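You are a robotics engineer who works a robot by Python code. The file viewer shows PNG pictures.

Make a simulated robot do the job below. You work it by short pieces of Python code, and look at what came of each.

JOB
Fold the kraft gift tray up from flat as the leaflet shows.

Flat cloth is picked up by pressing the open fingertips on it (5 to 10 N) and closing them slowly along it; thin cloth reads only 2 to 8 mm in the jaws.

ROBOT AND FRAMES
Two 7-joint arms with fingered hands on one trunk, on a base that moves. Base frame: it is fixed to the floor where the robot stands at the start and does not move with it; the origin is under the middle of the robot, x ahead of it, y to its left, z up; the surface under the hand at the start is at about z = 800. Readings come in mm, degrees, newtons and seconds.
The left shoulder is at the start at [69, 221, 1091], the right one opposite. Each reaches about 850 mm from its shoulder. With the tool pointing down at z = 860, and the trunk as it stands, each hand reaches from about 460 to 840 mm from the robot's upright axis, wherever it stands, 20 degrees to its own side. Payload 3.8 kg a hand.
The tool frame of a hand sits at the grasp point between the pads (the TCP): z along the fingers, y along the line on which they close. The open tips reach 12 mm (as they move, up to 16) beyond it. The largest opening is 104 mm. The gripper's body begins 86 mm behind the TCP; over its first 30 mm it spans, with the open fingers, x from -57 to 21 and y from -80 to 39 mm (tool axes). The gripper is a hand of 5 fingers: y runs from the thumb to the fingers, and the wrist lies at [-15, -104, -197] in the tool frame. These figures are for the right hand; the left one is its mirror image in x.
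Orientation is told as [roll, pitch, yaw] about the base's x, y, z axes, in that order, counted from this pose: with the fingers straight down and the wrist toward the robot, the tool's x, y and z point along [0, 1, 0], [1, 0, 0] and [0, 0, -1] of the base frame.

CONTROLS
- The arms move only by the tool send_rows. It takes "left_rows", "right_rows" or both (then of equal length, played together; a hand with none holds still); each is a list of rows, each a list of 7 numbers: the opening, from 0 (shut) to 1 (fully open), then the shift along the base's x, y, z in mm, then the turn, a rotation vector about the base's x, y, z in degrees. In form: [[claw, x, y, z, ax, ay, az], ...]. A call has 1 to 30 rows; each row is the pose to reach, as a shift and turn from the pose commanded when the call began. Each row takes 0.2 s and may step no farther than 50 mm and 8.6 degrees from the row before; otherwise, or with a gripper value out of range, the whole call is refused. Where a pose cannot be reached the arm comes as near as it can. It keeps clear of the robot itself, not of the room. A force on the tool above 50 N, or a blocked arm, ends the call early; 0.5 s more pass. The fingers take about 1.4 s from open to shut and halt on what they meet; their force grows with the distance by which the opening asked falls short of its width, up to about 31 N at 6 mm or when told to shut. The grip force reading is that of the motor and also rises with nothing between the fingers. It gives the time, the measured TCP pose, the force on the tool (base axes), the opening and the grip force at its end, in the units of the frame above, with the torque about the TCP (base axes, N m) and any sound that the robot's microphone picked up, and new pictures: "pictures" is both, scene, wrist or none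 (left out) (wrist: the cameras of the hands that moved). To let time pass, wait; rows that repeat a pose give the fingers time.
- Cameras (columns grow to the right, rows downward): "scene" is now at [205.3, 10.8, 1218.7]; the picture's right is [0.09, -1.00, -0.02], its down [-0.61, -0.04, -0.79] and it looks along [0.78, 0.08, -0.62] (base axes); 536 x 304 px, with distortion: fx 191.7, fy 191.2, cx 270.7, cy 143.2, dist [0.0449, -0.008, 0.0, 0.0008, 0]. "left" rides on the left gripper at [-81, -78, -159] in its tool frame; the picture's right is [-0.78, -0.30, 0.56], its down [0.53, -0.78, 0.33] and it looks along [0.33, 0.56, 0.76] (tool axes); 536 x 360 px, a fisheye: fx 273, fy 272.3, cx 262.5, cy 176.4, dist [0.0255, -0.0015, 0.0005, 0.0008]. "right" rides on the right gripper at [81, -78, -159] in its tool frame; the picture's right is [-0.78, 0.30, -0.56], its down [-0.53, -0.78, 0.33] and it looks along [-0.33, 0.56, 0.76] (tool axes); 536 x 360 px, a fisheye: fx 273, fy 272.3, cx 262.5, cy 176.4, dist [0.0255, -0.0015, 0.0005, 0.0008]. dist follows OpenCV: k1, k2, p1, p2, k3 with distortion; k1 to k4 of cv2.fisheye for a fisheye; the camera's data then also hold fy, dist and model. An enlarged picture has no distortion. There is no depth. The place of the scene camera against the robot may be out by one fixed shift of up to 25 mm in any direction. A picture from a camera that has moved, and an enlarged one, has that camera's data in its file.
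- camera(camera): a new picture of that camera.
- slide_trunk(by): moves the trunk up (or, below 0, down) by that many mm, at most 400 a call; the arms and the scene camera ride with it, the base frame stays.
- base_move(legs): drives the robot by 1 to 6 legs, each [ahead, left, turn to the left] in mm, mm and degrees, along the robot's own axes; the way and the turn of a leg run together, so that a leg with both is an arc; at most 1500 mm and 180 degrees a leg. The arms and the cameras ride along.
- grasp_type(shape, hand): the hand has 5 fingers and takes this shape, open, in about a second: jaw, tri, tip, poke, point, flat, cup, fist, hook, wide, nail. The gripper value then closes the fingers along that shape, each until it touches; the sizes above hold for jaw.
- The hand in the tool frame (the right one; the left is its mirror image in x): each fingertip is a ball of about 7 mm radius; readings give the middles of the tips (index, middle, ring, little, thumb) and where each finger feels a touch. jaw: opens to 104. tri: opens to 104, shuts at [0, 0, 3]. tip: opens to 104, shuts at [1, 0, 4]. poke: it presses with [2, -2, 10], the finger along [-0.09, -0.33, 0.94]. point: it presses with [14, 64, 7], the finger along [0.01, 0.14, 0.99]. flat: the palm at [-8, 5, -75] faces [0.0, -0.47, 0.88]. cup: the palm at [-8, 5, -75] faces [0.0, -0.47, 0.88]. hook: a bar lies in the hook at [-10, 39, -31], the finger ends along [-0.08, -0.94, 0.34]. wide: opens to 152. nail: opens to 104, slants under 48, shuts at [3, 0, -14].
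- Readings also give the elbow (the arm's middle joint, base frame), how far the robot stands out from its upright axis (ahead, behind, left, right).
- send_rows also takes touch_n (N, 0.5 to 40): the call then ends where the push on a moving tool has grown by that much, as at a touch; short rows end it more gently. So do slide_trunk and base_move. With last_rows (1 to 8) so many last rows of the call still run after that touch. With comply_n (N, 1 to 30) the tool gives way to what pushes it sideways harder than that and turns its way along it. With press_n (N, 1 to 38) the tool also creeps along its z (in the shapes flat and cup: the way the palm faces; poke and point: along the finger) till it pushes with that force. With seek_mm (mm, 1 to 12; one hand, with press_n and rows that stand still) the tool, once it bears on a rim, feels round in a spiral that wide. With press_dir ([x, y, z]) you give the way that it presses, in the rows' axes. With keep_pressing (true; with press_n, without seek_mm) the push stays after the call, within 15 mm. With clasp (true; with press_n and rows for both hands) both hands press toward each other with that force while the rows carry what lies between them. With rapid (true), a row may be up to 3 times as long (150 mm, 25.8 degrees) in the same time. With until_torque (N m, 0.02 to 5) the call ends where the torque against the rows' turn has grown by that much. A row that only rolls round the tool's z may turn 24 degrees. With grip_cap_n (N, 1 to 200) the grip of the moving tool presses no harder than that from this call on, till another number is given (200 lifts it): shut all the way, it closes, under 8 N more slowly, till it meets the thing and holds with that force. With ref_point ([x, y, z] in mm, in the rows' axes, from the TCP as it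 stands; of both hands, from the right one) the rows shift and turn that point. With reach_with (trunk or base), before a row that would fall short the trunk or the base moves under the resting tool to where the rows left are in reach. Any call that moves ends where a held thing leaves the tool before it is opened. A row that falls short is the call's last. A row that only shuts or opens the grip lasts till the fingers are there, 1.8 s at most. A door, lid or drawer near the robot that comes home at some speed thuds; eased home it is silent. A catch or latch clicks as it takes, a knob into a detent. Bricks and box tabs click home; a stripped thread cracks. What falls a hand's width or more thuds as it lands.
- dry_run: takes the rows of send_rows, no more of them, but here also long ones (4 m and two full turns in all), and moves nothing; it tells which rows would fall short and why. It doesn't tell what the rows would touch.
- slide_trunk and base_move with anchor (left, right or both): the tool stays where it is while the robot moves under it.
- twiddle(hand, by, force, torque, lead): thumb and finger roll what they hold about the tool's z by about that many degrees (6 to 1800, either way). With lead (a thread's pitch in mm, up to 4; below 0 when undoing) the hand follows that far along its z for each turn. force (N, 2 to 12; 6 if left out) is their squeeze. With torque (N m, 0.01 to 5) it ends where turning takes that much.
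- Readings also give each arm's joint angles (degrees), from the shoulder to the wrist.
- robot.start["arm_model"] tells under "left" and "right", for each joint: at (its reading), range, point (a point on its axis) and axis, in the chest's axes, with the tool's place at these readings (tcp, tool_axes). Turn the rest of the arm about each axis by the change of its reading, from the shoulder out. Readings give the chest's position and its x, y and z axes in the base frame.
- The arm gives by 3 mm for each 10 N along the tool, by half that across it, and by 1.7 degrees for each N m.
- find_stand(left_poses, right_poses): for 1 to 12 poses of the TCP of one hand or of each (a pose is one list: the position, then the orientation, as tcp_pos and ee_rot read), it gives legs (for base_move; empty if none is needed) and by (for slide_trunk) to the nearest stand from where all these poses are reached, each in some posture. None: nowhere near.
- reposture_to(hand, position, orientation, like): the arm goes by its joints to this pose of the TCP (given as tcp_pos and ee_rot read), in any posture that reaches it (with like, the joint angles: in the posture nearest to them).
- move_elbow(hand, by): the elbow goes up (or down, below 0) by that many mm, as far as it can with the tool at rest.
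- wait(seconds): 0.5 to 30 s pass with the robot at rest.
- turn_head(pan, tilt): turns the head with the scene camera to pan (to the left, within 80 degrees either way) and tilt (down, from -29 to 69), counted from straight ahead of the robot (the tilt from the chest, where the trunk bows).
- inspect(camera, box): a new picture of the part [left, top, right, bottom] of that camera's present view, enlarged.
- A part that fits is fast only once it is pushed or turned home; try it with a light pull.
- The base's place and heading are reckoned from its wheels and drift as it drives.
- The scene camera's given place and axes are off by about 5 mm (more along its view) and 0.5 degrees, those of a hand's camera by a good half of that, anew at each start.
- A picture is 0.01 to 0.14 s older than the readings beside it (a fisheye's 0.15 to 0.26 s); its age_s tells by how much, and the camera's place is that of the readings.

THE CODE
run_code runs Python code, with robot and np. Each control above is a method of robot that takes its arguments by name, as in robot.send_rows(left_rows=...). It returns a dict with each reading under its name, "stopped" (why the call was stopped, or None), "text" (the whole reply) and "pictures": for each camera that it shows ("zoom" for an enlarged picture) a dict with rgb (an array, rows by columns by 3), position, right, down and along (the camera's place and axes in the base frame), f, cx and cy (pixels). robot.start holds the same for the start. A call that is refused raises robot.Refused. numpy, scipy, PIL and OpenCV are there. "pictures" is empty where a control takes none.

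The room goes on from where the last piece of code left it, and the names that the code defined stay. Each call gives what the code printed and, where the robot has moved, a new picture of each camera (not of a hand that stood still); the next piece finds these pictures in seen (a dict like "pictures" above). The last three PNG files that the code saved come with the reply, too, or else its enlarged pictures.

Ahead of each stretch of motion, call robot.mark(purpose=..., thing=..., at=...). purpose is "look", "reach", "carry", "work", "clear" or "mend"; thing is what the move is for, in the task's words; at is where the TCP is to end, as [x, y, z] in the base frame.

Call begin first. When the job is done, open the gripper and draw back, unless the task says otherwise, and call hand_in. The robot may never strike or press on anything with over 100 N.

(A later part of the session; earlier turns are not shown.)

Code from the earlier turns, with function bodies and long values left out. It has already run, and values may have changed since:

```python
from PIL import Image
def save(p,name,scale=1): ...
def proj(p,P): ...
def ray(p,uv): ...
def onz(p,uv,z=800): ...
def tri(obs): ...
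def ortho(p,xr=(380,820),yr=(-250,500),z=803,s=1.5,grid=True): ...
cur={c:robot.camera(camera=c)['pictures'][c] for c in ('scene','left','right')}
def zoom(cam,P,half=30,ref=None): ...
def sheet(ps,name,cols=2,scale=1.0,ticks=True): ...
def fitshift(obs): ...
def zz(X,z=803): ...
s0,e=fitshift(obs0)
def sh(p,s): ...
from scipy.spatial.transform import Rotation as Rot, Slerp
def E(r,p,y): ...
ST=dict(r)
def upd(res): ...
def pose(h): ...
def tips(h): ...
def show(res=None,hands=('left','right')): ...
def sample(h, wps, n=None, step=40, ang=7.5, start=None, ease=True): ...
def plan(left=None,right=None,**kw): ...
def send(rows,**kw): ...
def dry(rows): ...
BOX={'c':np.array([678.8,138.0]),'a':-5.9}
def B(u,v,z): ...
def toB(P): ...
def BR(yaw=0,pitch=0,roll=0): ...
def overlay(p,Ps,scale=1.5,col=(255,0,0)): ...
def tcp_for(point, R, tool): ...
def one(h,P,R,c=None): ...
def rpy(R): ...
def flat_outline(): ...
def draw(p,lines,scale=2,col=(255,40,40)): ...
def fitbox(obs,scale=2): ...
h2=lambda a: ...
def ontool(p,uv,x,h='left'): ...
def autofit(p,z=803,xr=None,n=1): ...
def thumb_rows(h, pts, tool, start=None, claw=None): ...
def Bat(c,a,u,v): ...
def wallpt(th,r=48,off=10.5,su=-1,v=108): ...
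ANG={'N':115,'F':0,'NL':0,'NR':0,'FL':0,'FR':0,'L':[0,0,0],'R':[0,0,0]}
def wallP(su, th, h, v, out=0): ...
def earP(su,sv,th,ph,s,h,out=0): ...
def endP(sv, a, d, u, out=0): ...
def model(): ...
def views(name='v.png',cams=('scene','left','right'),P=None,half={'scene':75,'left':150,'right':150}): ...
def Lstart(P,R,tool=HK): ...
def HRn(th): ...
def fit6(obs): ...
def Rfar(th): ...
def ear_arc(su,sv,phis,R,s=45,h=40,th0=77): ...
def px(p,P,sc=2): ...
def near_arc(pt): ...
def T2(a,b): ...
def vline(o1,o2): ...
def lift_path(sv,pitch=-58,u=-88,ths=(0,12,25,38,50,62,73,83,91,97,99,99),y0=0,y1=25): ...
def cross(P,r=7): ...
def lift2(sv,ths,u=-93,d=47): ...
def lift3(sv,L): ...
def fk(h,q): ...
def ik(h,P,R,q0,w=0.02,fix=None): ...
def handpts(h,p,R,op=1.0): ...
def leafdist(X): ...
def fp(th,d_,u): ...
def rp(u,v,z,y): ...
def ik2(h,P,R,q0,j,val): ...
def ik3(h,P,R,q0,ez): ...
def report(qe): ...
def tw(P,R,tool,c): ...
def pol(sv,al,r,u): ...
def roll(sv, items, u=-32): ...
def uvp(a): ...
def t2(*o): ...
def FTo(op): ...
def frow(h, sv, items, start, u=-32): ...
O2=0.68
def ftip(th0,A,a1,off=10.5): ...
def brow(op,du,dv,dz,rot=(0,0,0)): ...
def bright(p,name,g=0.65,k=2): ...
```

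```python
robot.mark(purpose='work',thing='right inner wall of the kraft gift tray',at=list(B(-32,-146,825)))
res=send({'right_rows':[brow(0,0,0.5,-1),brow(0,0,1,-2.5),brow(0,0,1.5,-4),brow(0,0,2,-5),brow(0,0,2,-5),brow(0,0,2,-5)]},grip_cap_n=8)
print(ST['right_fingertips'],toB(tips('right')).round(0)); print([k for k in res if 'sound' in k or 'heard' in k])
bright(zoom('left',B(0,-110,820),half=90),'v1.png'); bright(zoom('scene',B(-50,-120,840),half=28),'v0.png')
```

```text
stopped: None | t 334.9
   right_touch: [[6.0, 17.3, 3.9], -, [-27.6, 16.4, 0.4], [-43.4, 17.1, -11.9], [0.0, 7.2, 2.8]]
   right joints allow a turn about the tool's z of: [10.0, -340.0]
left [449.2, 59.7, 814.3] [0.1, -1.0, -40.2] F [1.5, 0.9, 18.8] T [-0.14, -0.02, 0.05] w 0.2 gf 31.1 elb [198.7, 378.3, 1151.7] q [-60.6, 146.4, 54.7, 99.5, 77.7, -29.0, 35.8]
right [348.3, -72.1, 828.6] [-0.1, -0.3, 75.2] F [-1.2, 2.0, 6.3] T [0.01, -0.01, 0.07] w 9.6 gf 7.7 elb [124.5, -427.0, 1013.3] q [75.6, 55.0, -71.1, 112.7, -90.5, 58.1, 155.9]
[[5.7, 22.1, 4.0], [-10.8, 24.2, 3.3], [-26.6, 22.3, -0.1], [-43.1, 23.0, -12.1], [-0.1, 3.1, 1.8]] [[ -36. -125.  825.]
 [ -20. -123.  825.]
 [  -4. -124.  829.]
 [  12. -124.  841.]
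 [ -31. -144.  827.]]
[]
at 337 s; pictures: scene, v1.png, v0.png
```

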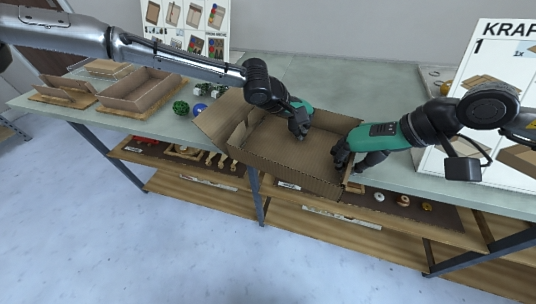

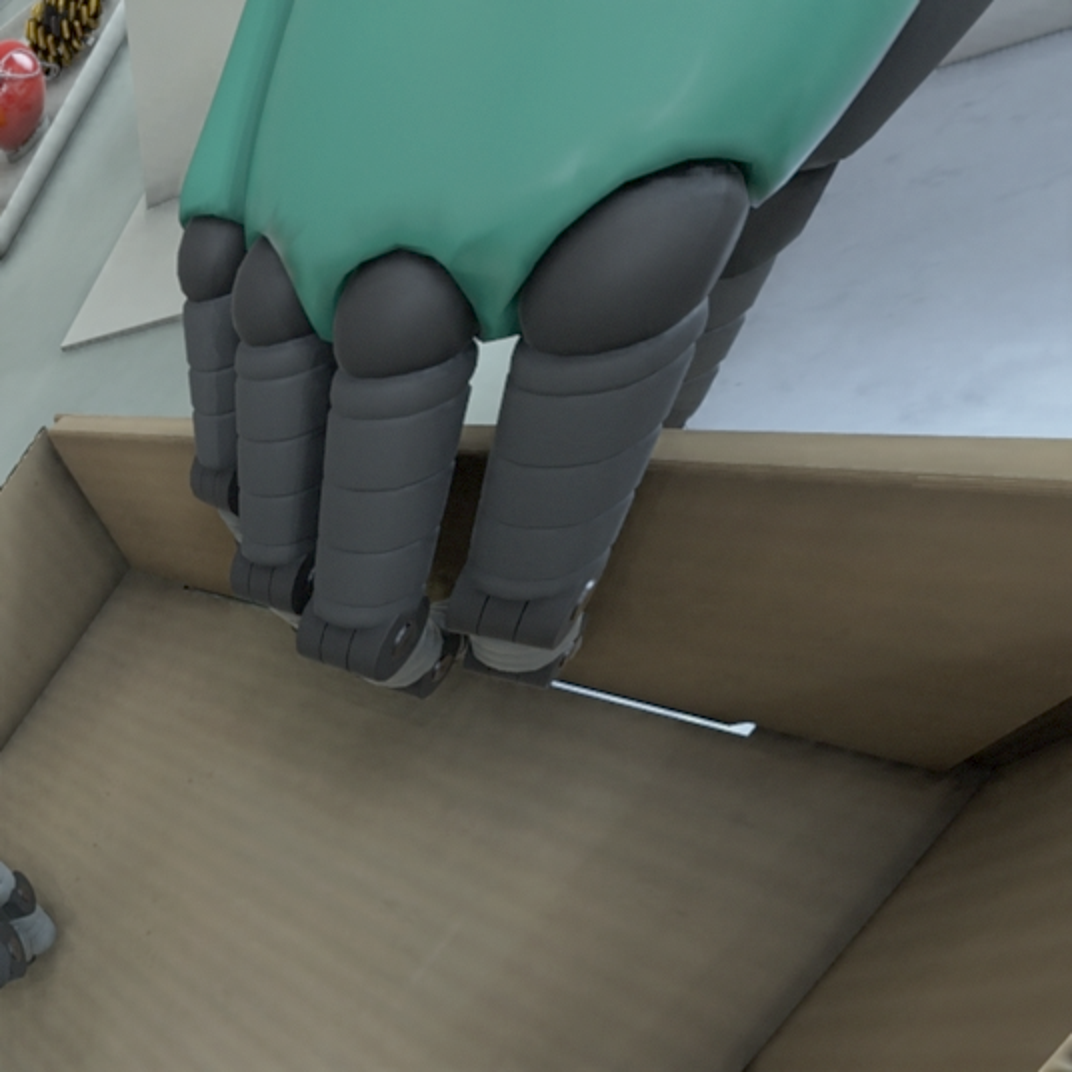

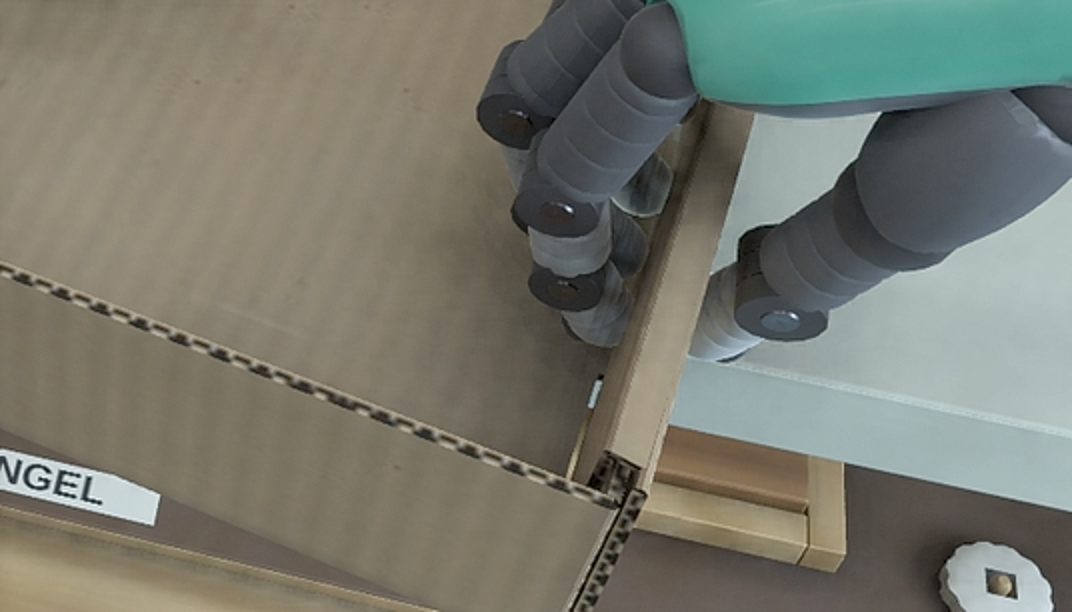

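```python
cur['left']=robot.camera(camera='left')['pictures']['left']; cur['right']=robot.camera(camera='right')['pictures']['right']
za=zoom('left',B(-70,-128,806),half=28); bright(za,'v0.png',0.6)
zb=zoom('left',B(68,-128,806),half=28); bright(zb,'v1.png',0.6)
zc=zoom('right',B(-98,-133,862),half=28); bright(zc,'v2.png',0.8)
print(res['text'][-400:])
```

```text
8.1, 155.9]
right_elbow: [124.5, -427.0, 1013.3]
right joints allow a turn about the tool's z of: [10.0, -340.0]
trunk travel left (down, up): [-175.0, 281.0]
robot x, y, heading: [-115.3, 12.7, -0.0]
stands out: [625.0, 358.0, 440.0, 517.0]
chest position: [-89.9, 15.3, 1099.2]
chest axes: [[0.9789, -0.0013, -0.2044], [0.0013, 1.0, -0.0001], [0.2044, -0.0002, 0.9789]]
head pan, tilt: [11.9, 36.0]
at 343 s; pictures: v0.png, v1.png, v2.png
```

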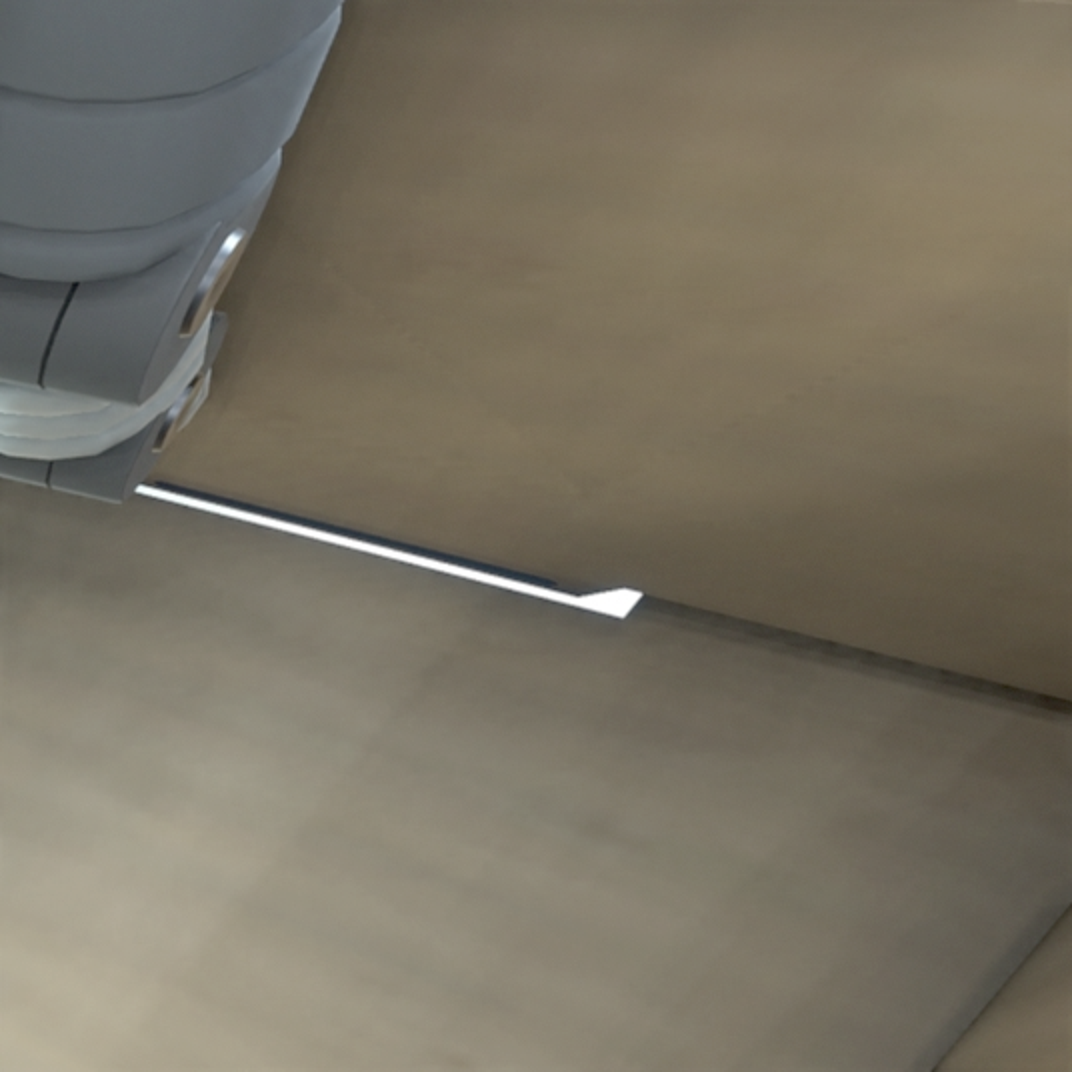

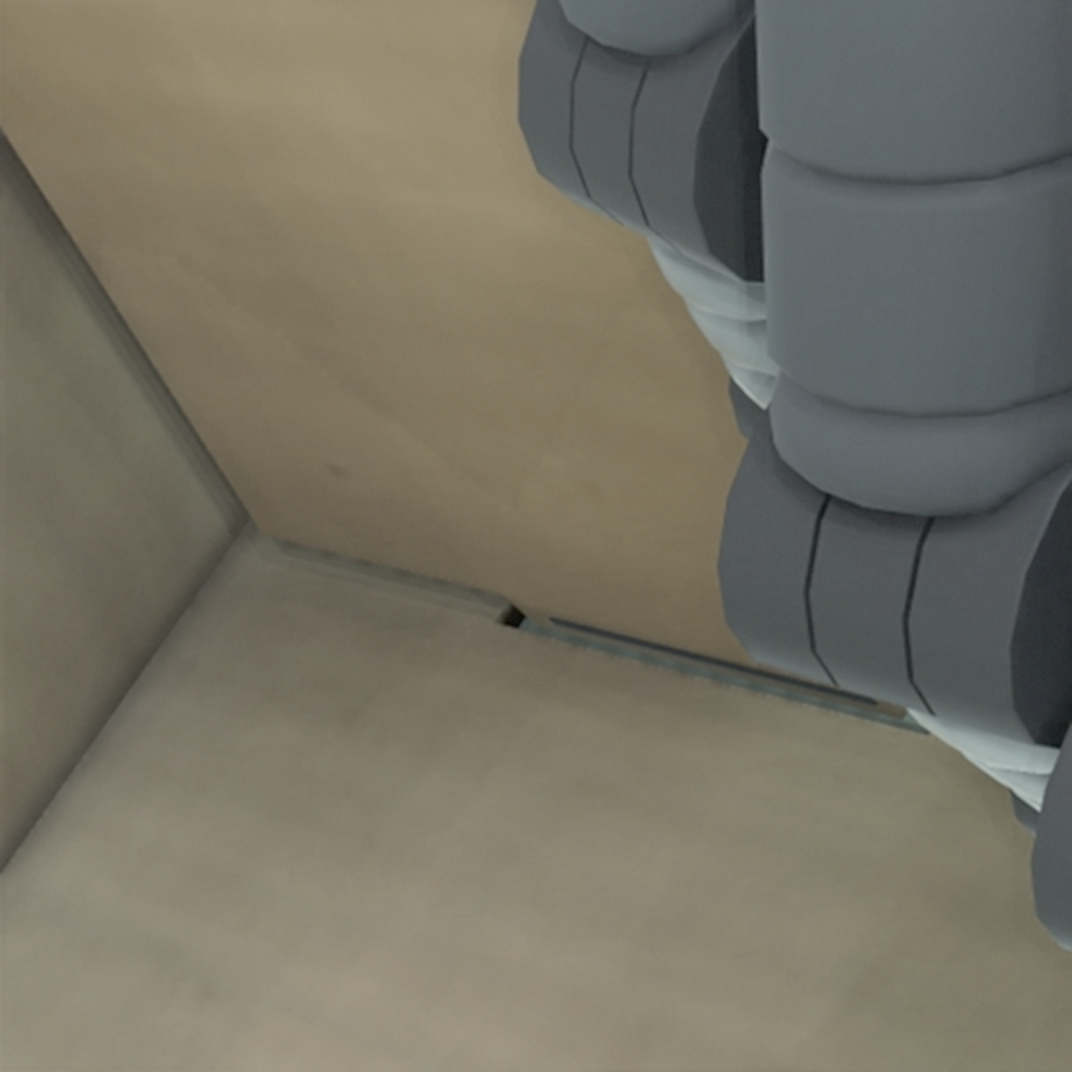

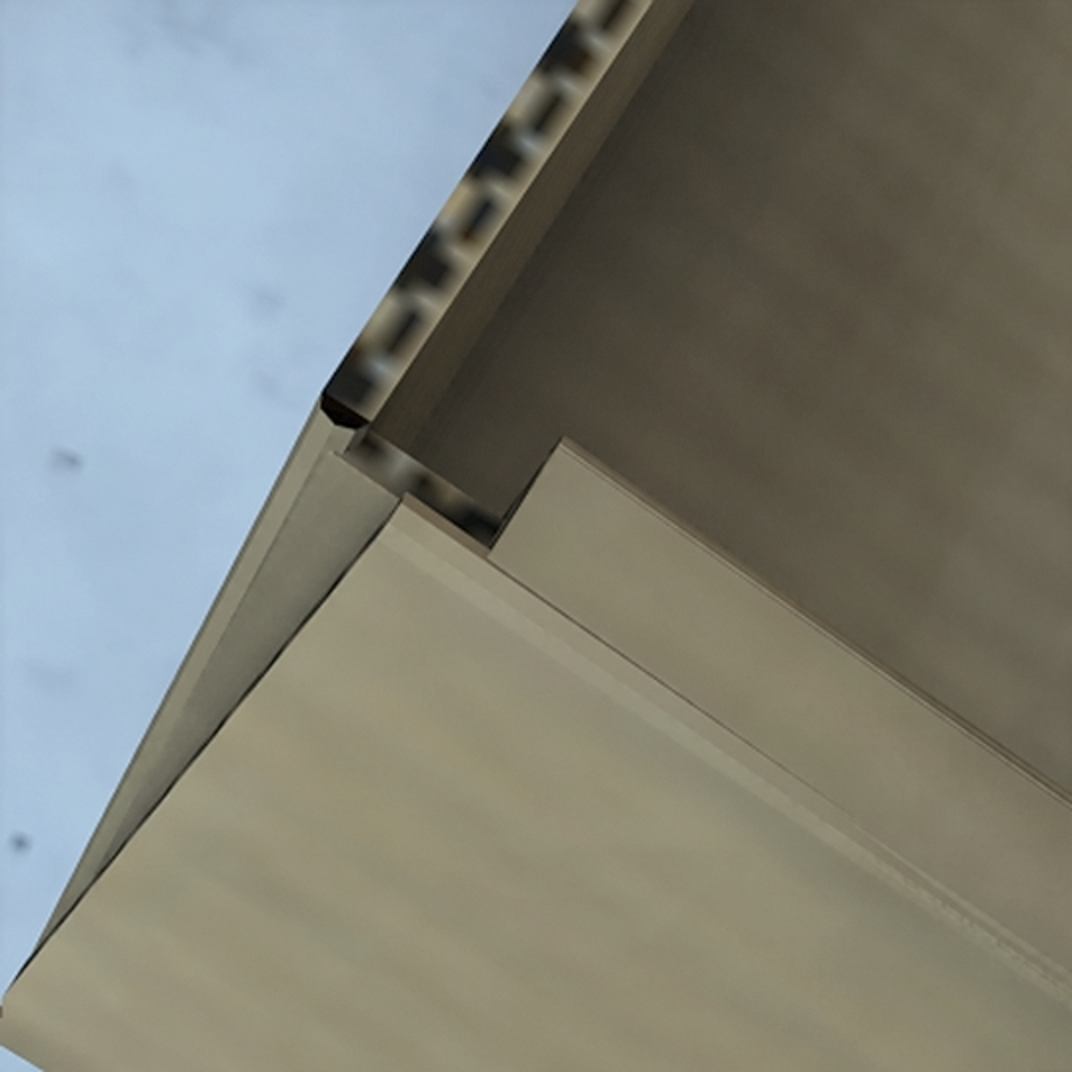

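```python
zd=sh(zoom('scene',B(-50,-120,840),half=28),s0)
print('ridge near',t2((zd,(607,452)),(zc,(565,438))))
print('H1 near',t2((zd,(646,494)),(zc,(403,497))))
print('wall corner',t2((zd,(614,507)),(zc,(323,396))))
print('slot',[toB(onz(za,uvp(a),803)).round(1) for a in ((624,618),(150,497))],[toB(onz(zb,uvp(a),803)).round(1) for a in ((498,622),(925,736))])
ze=zoom('left',B(90,-130,866),half=28); bright(ze,'v0.png',0.7)
pl,Rl_=pose('left'); stl=(pl+np.array([0,0,-10.]),Rl_); print(toB(pl))
lw=[(pl+np.array([0,0,8.]),Rl_,0),(B(45,-15,865),BR(-45,0),0),(B(62,-80,903),BR(-75,0),0),(B(68,-124,902),BR(-88,0),0),(B(68,-125,889),BR(-88,0),0)]
rows=plan(left=lw,start=stl,step=30); d=dry(rows)
```

```text
ridge near (array([-101.1, -131.3,  867.3]), array([0.2, 0.2]))
H1 near (array([-105.8, -139. ,  866.8]), array([0.1, 0.1]))
wall corner (array([-110.2, -135.2,  865.2]), array([0.6, 0.6]))
slot [array([ -73.2, -126.4,  803. ]), array([ -41.7, -126.3,  803. ])] [array([  68.7, -126.8,  803. ]), array([  33. , -126.5,  803. ])]
[ 32.6   6.7 814.3]
rows [12] left hand would fall short: row 5, 6, 7, 8, 9, 10, 11, 12 (row 5: joint 1, 2 at its end (1 is at the shoulder); short by 7.0 mm and 3.0 degrees; another posture of the arm reaches the last pose; with reach_with the robot looks for a place from which the rows are in reach)
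left fingertips at the last pose, as now bent (base frame): [[440.0, -76.0, 883.0], [455.0, -78.0, 884.0], [473.0, -85.0, 887.0], [488.0, -90.0, 899.0], [447.0, -77.0, 887.0]]
at 347 s; pictures: scene, v0.png
```

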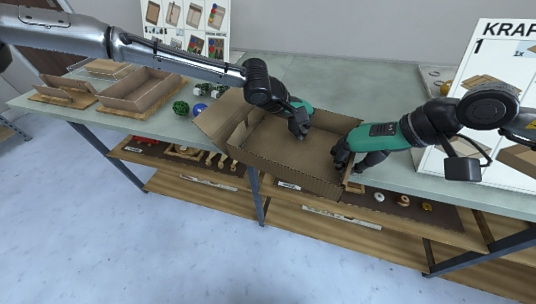

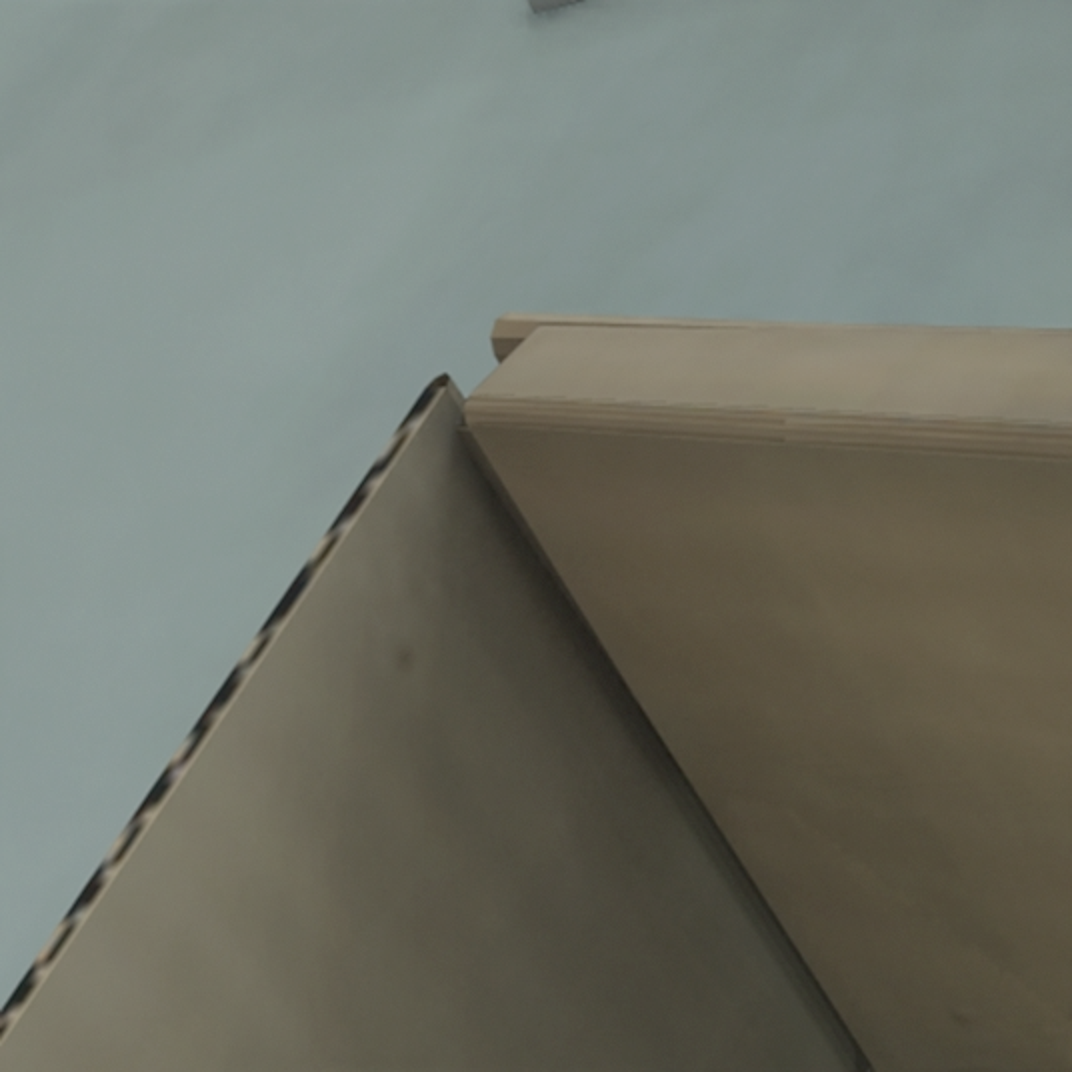

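```python
IXL=np.array([0,3,3.5])
pr_,Rr_=pose('right'); HR=handpts('right',pr_,Rr_,0.1)
for u_,yaw,pitch in ((68,-70,-20),(68,-70,-35),(68,-60,-30),(68,-50,-30),(68,-80,-35),(68,-85,-45),(60,-65,-45),(75,-45,-25)):
    R=BR(yaw,pitch); P=B(u_,-131,878)
    lw=[(pl+np.array([0,0,8.]),Rl_,0),(B(45,-15,865),BR((-25+yaw)/2,pitch/3),0),(tcp_for(P+np.array([0,20,22]),R,IXL),R,0),(tcp_for(P+np.array([0,0,8]),R,IXL),R,0),(tcp_for(P-np.array([0,0,14]),R,IXL),R,0)]
    rows=plan(left=lw,start=stl,step=30); d=robot.dry_run(**rows); print(u_,yaw,pitch,d['text'].split('\n')[0][:200])
    T=tcp_for(P,R,IXL); q,e=ik('left',T,R,np.array(ST['left_joint angles'])); HL=handpts('left',T,R,0)
    print('    q',q.round(0),round(e,1),'cam',toB(HL[10]).round(0),'min dist',np.linalg.norm(HL[:,None]-HR[None],axis=2).min().round(0))
```

```text
68 -70 -20 left hand would fall short: row 8, 9, 10, 11, 12 (row 8: joint 1, 2 at its end (1 is at the shoulder); short by 22.0 mm and 6.0 degrees; another posture of the arm reaches the last pose; with reach_wi
    q [-66. 147.  65.  94. 155. -23. -69.] 50.0 cam [ -53.  -35. 1003.] min dist 54.0
68 -70 -35 left hand would fall short: row 9, 10, 11, 12, 13, 14 (row 9: joint 1, 5 at its end (1 is at the shoulder); short by 10.0 mm and 4.0 degrees; another posture of the arm reaches the last pose; with rea
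    q [-66. 147.  58.  93.  21.  24.  67.] 43.4 cam [-63.  -9. 965.] min dist 58.0
68 -60 -30 left hand would fall short: row 9, 10, 11, 12 (row 9: joint 1, 2, 5 at its end (1 is at the shoulder); short by 11.0 mm and 2.0 degrees; another posture of the arm reaches the last pose; with reach_wi
    q [-66. 147.  61.  96.  11.  12.  81.] 30.0 cam [-78. -40. 978.] min dist 50.0
68 -50 -30 left hand would fall short: row 8, 9, 10 (row 8: joint 1, 2 at its end (1 is at the shoulder); short by 6.0 mm and 0.0 degrees; another posture of the arm reaches the last pose; with reach_with the ro
    q [-66. 147.  61. 101.  76.   1.  20.] 21.3 cam [-91. -67. 978.] min dist 42.0
68 -80 -35 left hand would fall short: row 9, 10, 11, 12, 13, 14, 15 (row 9: joint 1, 2, 5 at its end (1 is at the shoulder); short by 4.0 mm and 2.0 degrees; another posture of the arm reaches the last pose; wi
    q [-66. 147.  59.  90.  14.  33.  70.] 61.4 cam [-39.  12. 965.] min dist 57.0
68 -85 -45 left hand would fall short: row 10, 11, 12, 13, 14, 15, 16, 17 (row 10: joint 1, 5 at its end (1 is at the shoulder); short by 16.0 mm and 9.0 degrees; another posture of the arm reaches the last pose
    q [-66. 147.  55.  88.  27.  41.  57.] 76.5 cam [-28.  33. 936.] min dist 56.0
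60 -65 -45 left hand would fall short: row 8, 9, 10, 11, 12, 13, 14 (row 8: joint 1, 5 at its end (1 is at the shoulder); short by 5.0 mm and 4.0 degrees; another posture of the arm reaches the last pose; with r
    q [-66. 147.  53.  95.  52.  28.  38.] 34.7 cam [-86.  -9. 936.] min dist 50.0
75 -45 -25 left hand would fall short: row 7, 8, 9 (row 7: joint 1, 2 at its end (1 is at the shoulder); short by 15.0 mm and 1.0 degrees; another posture of the arm reaches the last pose; with reach_with the ro
    q [-66. 147.  64. 102.  52.  -7.  46.] 27.8 cam [-83. -88. 991.] min dist 34.0
at 353 s; pictures: scene
```

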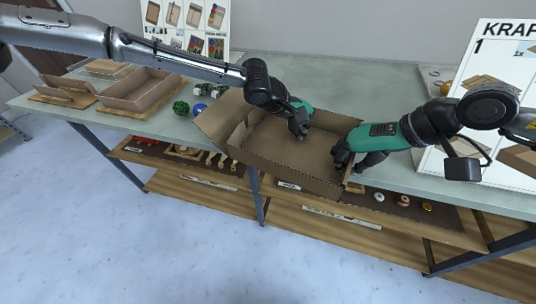

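```python
robot.mark(purpose='work',thing='right inner wall of the kraft gift tray',at=list(B(-32,-151,822)))
o=0.28
res=send({'right_rows':[brow(o,0,-2,0),brow(o,0,-4,0),brow(o,0,-5.5,-2),brow(o,0,-6,-5),brow(o,0,-6,-8),brow(o,0,-6,-10),brow(o,0,-6,-10)]})
print(ST['right_fingertips'],toB(tips('right')).round(0)); print([l for l in res['text'].split('\n') if 'click' in l or 'sound' in l])
bright(zoom('left',B(-70,-128,806),half=28),'v0.png',0.6); bright(zoom('left',B(68,-128,806),half=28),'v1.png',0.6); bright(zoom('scene',B(-50,-120,840),half=28),'v2.png')
```

```text
stopped: None | t 355.4
   right_touch: [[6.1, 22.4, 3.6], [-10.1, 23.3, 6.1], [-26.3, 22.6, 0.8], [-42.9, 21.8, -12.1], -]
   right joints allow a turn about the tool's z of: [10.0, -330.0]
   heard: click, click
left [449.3, 59.7, 814.2] [0.0, -1.0, -40.3] F [1.5, -0.1, 19.1] T [-0.19, -0.01, 0.04] w 0.2 gf 31.2 elb [202.1, 377.2, 1152.4] q [-60.5, 146.4, 54.7, 99.6, 77.8, -29.0, 35.8]
right [347.5, -77.5, 815.5] [0.0, 0.0, 75.0] F [0.5, 3.1, -1.2] T [0.0, 0.01, 0.06] w 37.4 gf 0.1 elb [121.4, -432.2, 1013.6] q [74.4, 55.6, -71.5, 112.6, -91.1, 57.1, 155.0]
[[6.3, 28.5, 4.2], [-10.9, 27.8, 4.1], [-26.3, 28.4, -0.1], [-42.8, 27.9, -12.3], [0.1, -23.0, 2.4]] [[ -36. -124.  811.]
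 [ -19. -124.  811.]
 [  -4. -124.  816.]
 [  13. -124.  828.]
 [ -30. -175.  813.]]
['heard: click, click']
at 359 s; pictures: scene, right, v0.png, v1.png, v2.png
```

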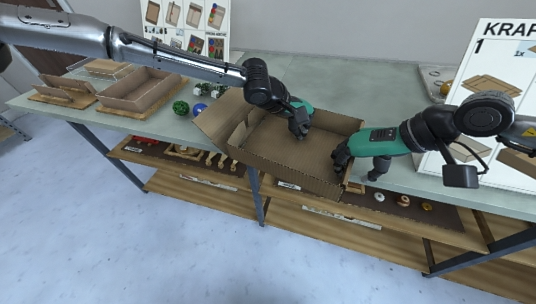

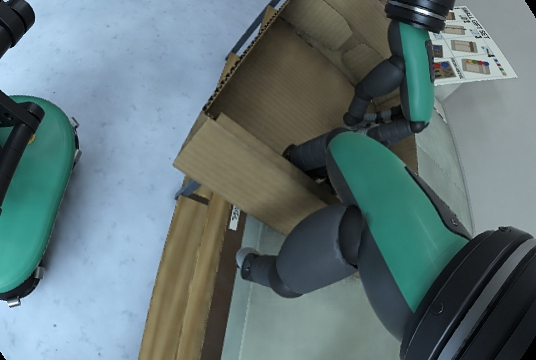

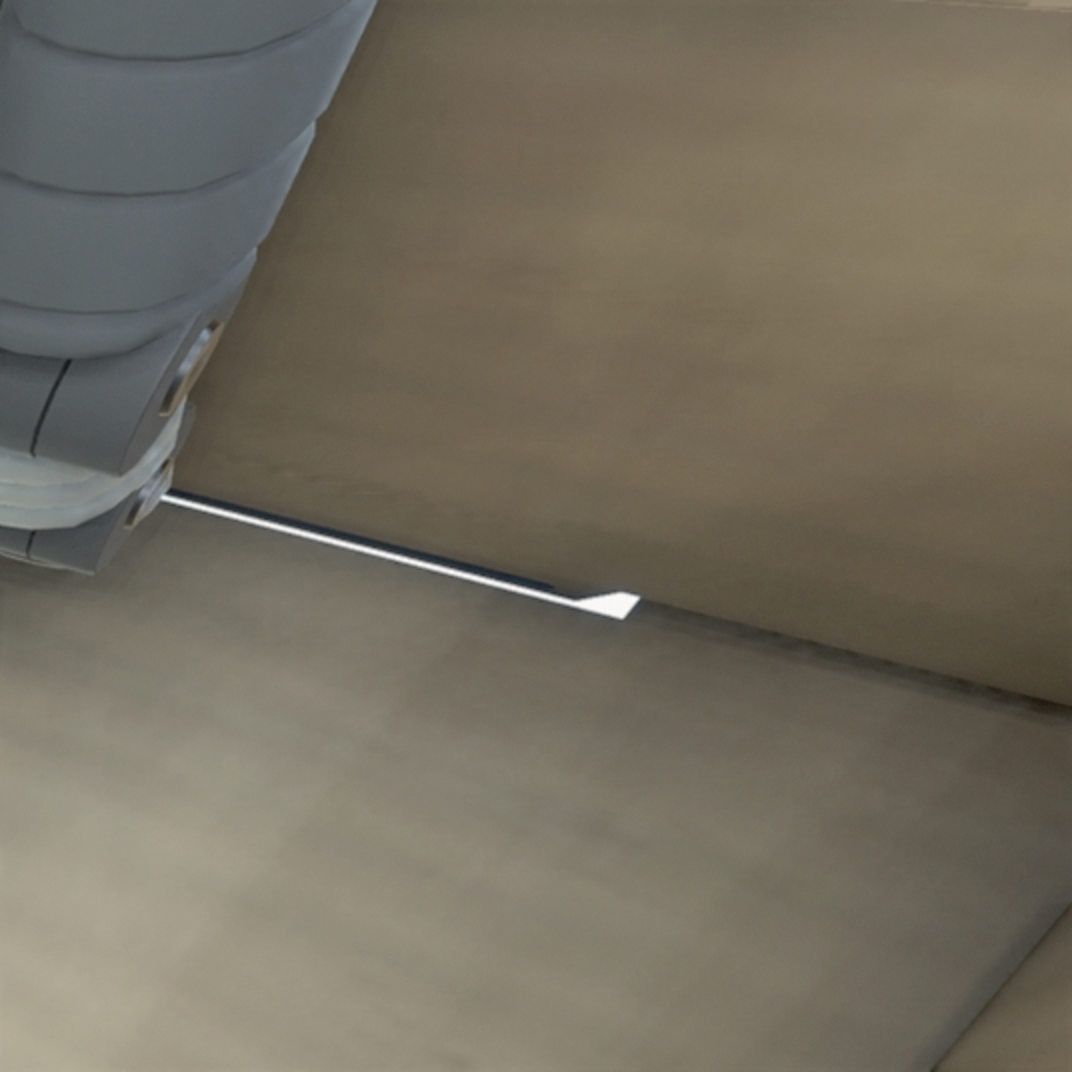

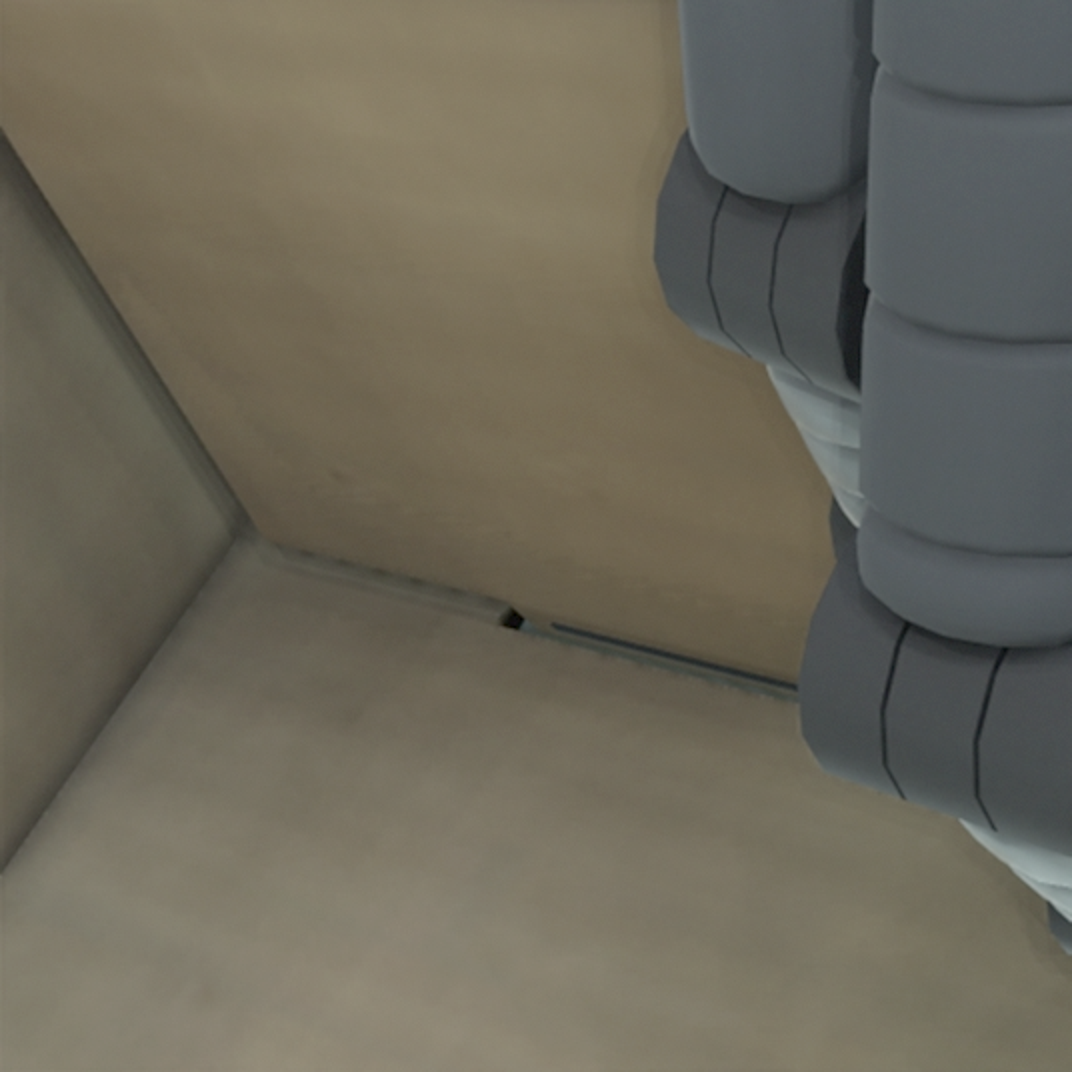

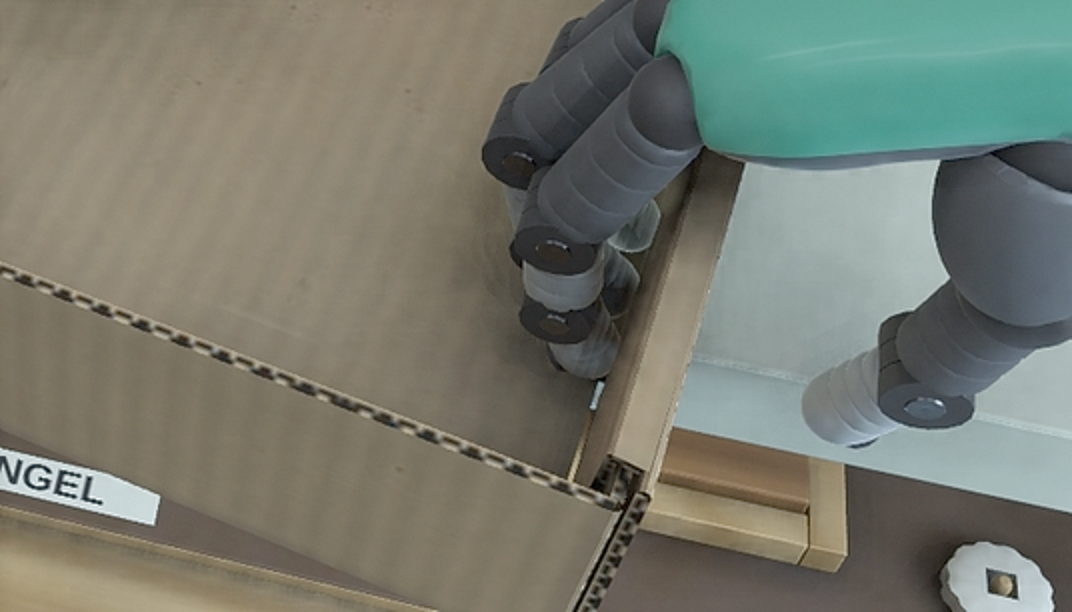

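```python
ANG['R']=[90,88,92]
def lpose(v,z_,p,op,u=-35,yaw=90,sv=1): R=BR(-sv*yaw,p); return tcp_for(B(u,sv*v,z_),R,FTo(op)),R
path=[(245,905,-30,0.3),(222,885,-35,0.3),(170,915,-35,0.5),(110,916,-27,O2),(86,890,-27,O2),(91,856,-15,O2),(100,836,0,O2)]
for name,seed in (('alt',np.array(ST['left_joint angles'])),('norm',np.array([70,35,-50,80,100,-55,-45.]))):
    q=seed.copy(); print(name)
    for v,z_,p,op in path:
        T,R=lpose(v,z_,p,op); q,e=ik('left',T,R,q); print('  ',q.round(0),round(e,1),fk('left',q)[2][3].round(0))
pl,Rl_=pose('left'); stl=(pl+np.array([0,0,-10.]),Rl_)
lw=[(pl+np.array([0,0,8.]),Rl_,0),(B(10,40,900),BR(-40,-5),0),(B(-20,150,965),BR(-70,-20),0.2),(*lpose(250,935,-30,0.3),0.3),(*lpose(240,890,-35,0.3),0.3)]
rows=plan(left=lw,start=stl,step=40); n0=len(rows['left_rows']); print(n0)
ext=[[op,*(T-stl[0]),*np.degrees((R*stl[1].inv()).as_rotvec())] for (T,R),op in [(lpose(*a),a[3]) for a in path[1:]]]
d=robot.dry_run(left_rows=rows['left_rows']+ext); print(d['text'])
```

```text
alt
   [-66. 147.  18.  34.  28. 107.  55.] 16.5 [ 200.  387. 1115.]
   [-66. 147.  17.  41.  32. 104.  52.] 20.4 [ 199.  388. 1115.]
   [-65. 147.  25.  44.  27. 103.  57.] 0.0 [ 201.  385. 1121.]
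   [-53. 147.  23.  64.  21.  86.  58.] 0.0 [ 188.  386. 1174.]
   [-55. 147.  25.  67.  20.  81.  57.] 0.0 [ 191.  385. 1165.]
   [-52. 147.  27.  72.   9.  72.  62.] 0.0 [ 188.  384. 1176.]
   [-48. 147.  29.  78.  -8.  62.  73.] 0.0 [ 182.  383. 1193.]
norm
   [  97.   34. -104.   16.  164. -115. -113.] 7.2 [ 206.  375. 1060.]
   [  92.   32.  -98.   16.  164. -115. -113.] 4.7 [ 207.  368. 1040.]
   [  95.   44.  -97.   43.  164. -101. -106.] 0.0 [ 178.  418. 1061.]
   [100.  49. -98.  64. 157. -87. -99.] 0.0 [ 162.  439. 1079.]
   [  98.   49.  -99.   67.  157.  -82. -100.] 0.0 [ 163.  437. 1070.]
   [ 101.   49. -103.   72.  147.  -76.  -96.] 0.0 [ 163.  437. 1082.]
   [ 108.   48. -108.   78.  135.  -72.  -87.] 0.0 [ 165.  434. 1104.]
13
left hand would fall short: row 10, 11, 12, 13, 14, 15, 16, 17, 18 (row 10: joint 1, 5 at its end (1 is at the shoulder); short by 21.0 mm and 3.0 degrees; another posture of the arm reaches the last pose; with reach_with the robot looks for a place from which the rows are in reach)
left fingertips at the last pose, as now bent (base frame): [[410.0, 209.0, 834.0], [425.0, 207.0, 835.0], [442.0, 199.0, 838.0], [458.0, 193.0, 850.0], [417.0, 208.0, 838.0]]
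at 361 s; pictures: scene
```

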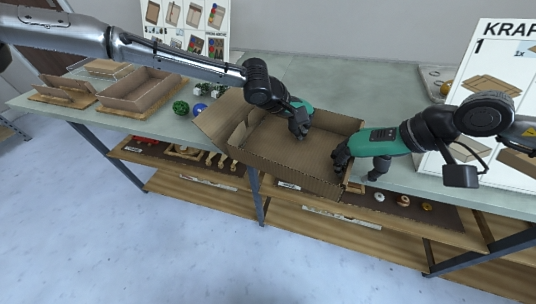

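```python
def rel(T,R,stand):
    x,y,hd=stand; x0,y0,h0=ST['robot x, y, heading']; Q=Rot.from_euler('z',h0-hd,degrees=True)
    return Q.apply(T-np.array([x,y,0]))+np.array([x0,y0,0]),Q*R
BOX0=dict(BOX)
for stand,bx in (((-20,12.7,0),(485,55,-5)),((0,12.7,0),(480,50,-5)),((-10,12.7,-12),(480,50,-5)),((-50,12.7,-15),(416,62,-15))):
    BOX.update(c=np.array(bx[:2],float),a=bx[2]); print(stand,bx)
    q=np.array([60,45,-50,80,0,80,60.])
    for v,z_,p,op in path:
        T,R=rel(*lpose(v,z_,p,op,u=-30),stand); q,e=ik3('left',T,R,q,980); print('  ',q.round(0),round(e,1),fk('left',q)[2][3].round(0))
    T,R=rel(tcp_for(B(-20,-55,812),BR(90,3),FTo(.9)),BR(90,3),stand); q,e=ik3('right',T,R,np.array(ST['right_joint angles']),1010); print('  R',q.round(0),round(e,1))
BOX.update(BOX0)
```

```text
(-20, 12.7, 0) (485, 55, -5)
   [ 55.  56. -28.  69. -52. 100.  95.] 0.0 [ 90. 469. 980.]
   [ 55.  57. -37.  69. -44.  95.  90.] 0.0 [ 85. 472. 980.]
   [ 54.  58. -36.  79. -43.  89.  97.] 0.0 [ 82. 474. 980.]
   [ 56.  57. -37.  89. -52.  82. 106.] 0.0 [ 89. 470. 980.]
   [ 57.  57. -44.  91. -51.  76. 104.] 0.0 [ 90. 469. 980.]
   [ 58.  56. -45.  93. -64.  78. 110.] 0.0 [ 97. 465. 980.]
   [ 61.  53. -46.  97. -80.  84. 120.] 0.0 [110. 456. 980.]
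  R [ 78.  46. -73. 104. -87.  64. 146.] 0.0
(0, 12.7, 0) (480, 50, -5)
   [ 48.  60. -25.  77. -49.  97.  96.] 0.0 [ 63. 484. 980.]
   [ 47.  61. -32.  78. -42.  92.  91.] 0.0 [ 59. 485. 980.]
   [ 47.  62. -31.  87. -42.  86.  97.] 0.0 [ 58. 486. 980.]
   [ 50.  60. -34.  96. -52.  79. 107.] 0.0 [ 68. 481. 980.]
   [ 52.  60. -41.  98. -51.  74. 105.] 0.0 [ 71. 480. 980.]
   [ 54.  59. -43. 100. -64.  75. 112.] 0.0 [ 79. 476. 980.]
   [ 58.  56. -44. 104. -80.  82. 122.] 0.0 [ 95. 466. 980.]
  R [ 77.  50. -73. 110. -89.  63. 149.] 0.0
(-10, 12.7, -12) (480, 50, -5)
   [  9.  67.  15.  84. -47.  98.  96.] 0.0 [-28. 507. 980.]
   [  6.  67.  10.  84. -41.  93.  91.] 0.0 [-32. 508. 980.]
   [  5.  67.  12.  93. -41.  87.  97.] 0.0 [-34. 508. 980.]
   [ 11.  67.   7. 103. -50.  80. 107.] 0.0 [-24. 507. 980.]
   [ 12.  68.   0. 105. -51.  74. 105.] 0.0 [-21. 507. 980.]
   [ 16.  68.  -4. 108. -63.  76. 112.] 0.0 [-13. 506. 980.]
   [ 25.  67. -10. 112. -79.  82. 122.] 0.0 [  6. 503. 980.]
  R [ 83.  31. -78.  96. -86.  66. 142.] 0.0
(-50, 12.7, -15) (416, 62, -15)
   [ 26.  65.   4.  70. -51. 112.  91.] 0.0 [  9. 502. 980.]
   [ 22.  66.  -1.  71. -43. 106.  86.] 0.0 [ -0. 504. 980.]
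   [ 16.  67.   5.  83. -41.  99.  93.] 0.0 [-13. 506. 980.]
   [ 13.  67.   7.  97. -48.  91. 101.] 0.0 [-19. 507. 980.]
   [ 12.  68.   2.  99. -49.  86.  99.] 0.0 [-21. 507. 980.]
   [ 13.  68.   1. 103. -61.  85. 103.] 0.0 [-18. 506. 980.]
   [ 18.  67.  -2. 109. -75.  89. 112.] 0.0 [ -8. 505. 980.]
  R [ 83.  31. -82. 107. -96.  61. 162.] 0.0
at 361 s; pictures: none, as the robot has not moved
```

```python
robot.mark(purpose='reach',thing='right end wall of the kraft gift tray',at=list(B(-25,-134,834)))
print(toB(pose('right')[0]))
res=send({'right_rows':[brow(o,0,6,0),brow(o,1,13,3),brow(o,4,18,11),brow(o,7,19,17)]})
print(ST['right_fingertips'],toB(tips('right')).round(0),toB(pose('right')[0])); print([l for l in res['text'].split('\n') if 'heard' in l])
bright(zoom('left',B(-70,-128,806),half=28),'v0.png',0.6); bright(zoom('left',B(0,-110,820),half=90),'v1.png',0.6); bright(zoom('scene',B(-50,-120,840),half=28),'v2.png')
```

```text
[ -30.  -152.3  815.5]
stopped: None | t 363.7
   right joints allow a turn about the tool's z of: [10.0, -340.0]
left [449.3, 59.6, 814.2] [0.1, -1.0, -40.3] F [0.4, 1.2, 19.7] T [-0.13, -0.03, 0.04] w 0.2 gf 30.8 elb [202.1, 377.2, 1152.4] q [-60.5, 146.4, 54.7, 99.6, 77.8, -29.0, 35.8]
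right [360.2, -61.7, 832.6] [0.0, 0.0, 74.9] F [-0.4, 0.5, 0.3] T [0.0, 0.02, 0.02] w 29.7 gf 0.0 elb [135.4, -417.9, 1013.8] q [76.6, 51.9, -70.8, 110.1, -91.1, 59.5, 156.9]
[[6.3, 21.7, 3.7], [-10.6, 21.5, 3.8], [-26.9, 22.4, -0.4], [-42.1, 24.5, -12.2], [0.1, -23.0, 2.4]] [[ -28. -112.  829.]
 [ -11. -112.  829.]
 [   5. -111.  833.]
 [  20. -109.  845.]
 [ -22. -157.  830.]] [ -21.8 -133.7  832.6]
[]
at 367 s; pictures: scene, right, v0.png, v1.png, v2.png
```

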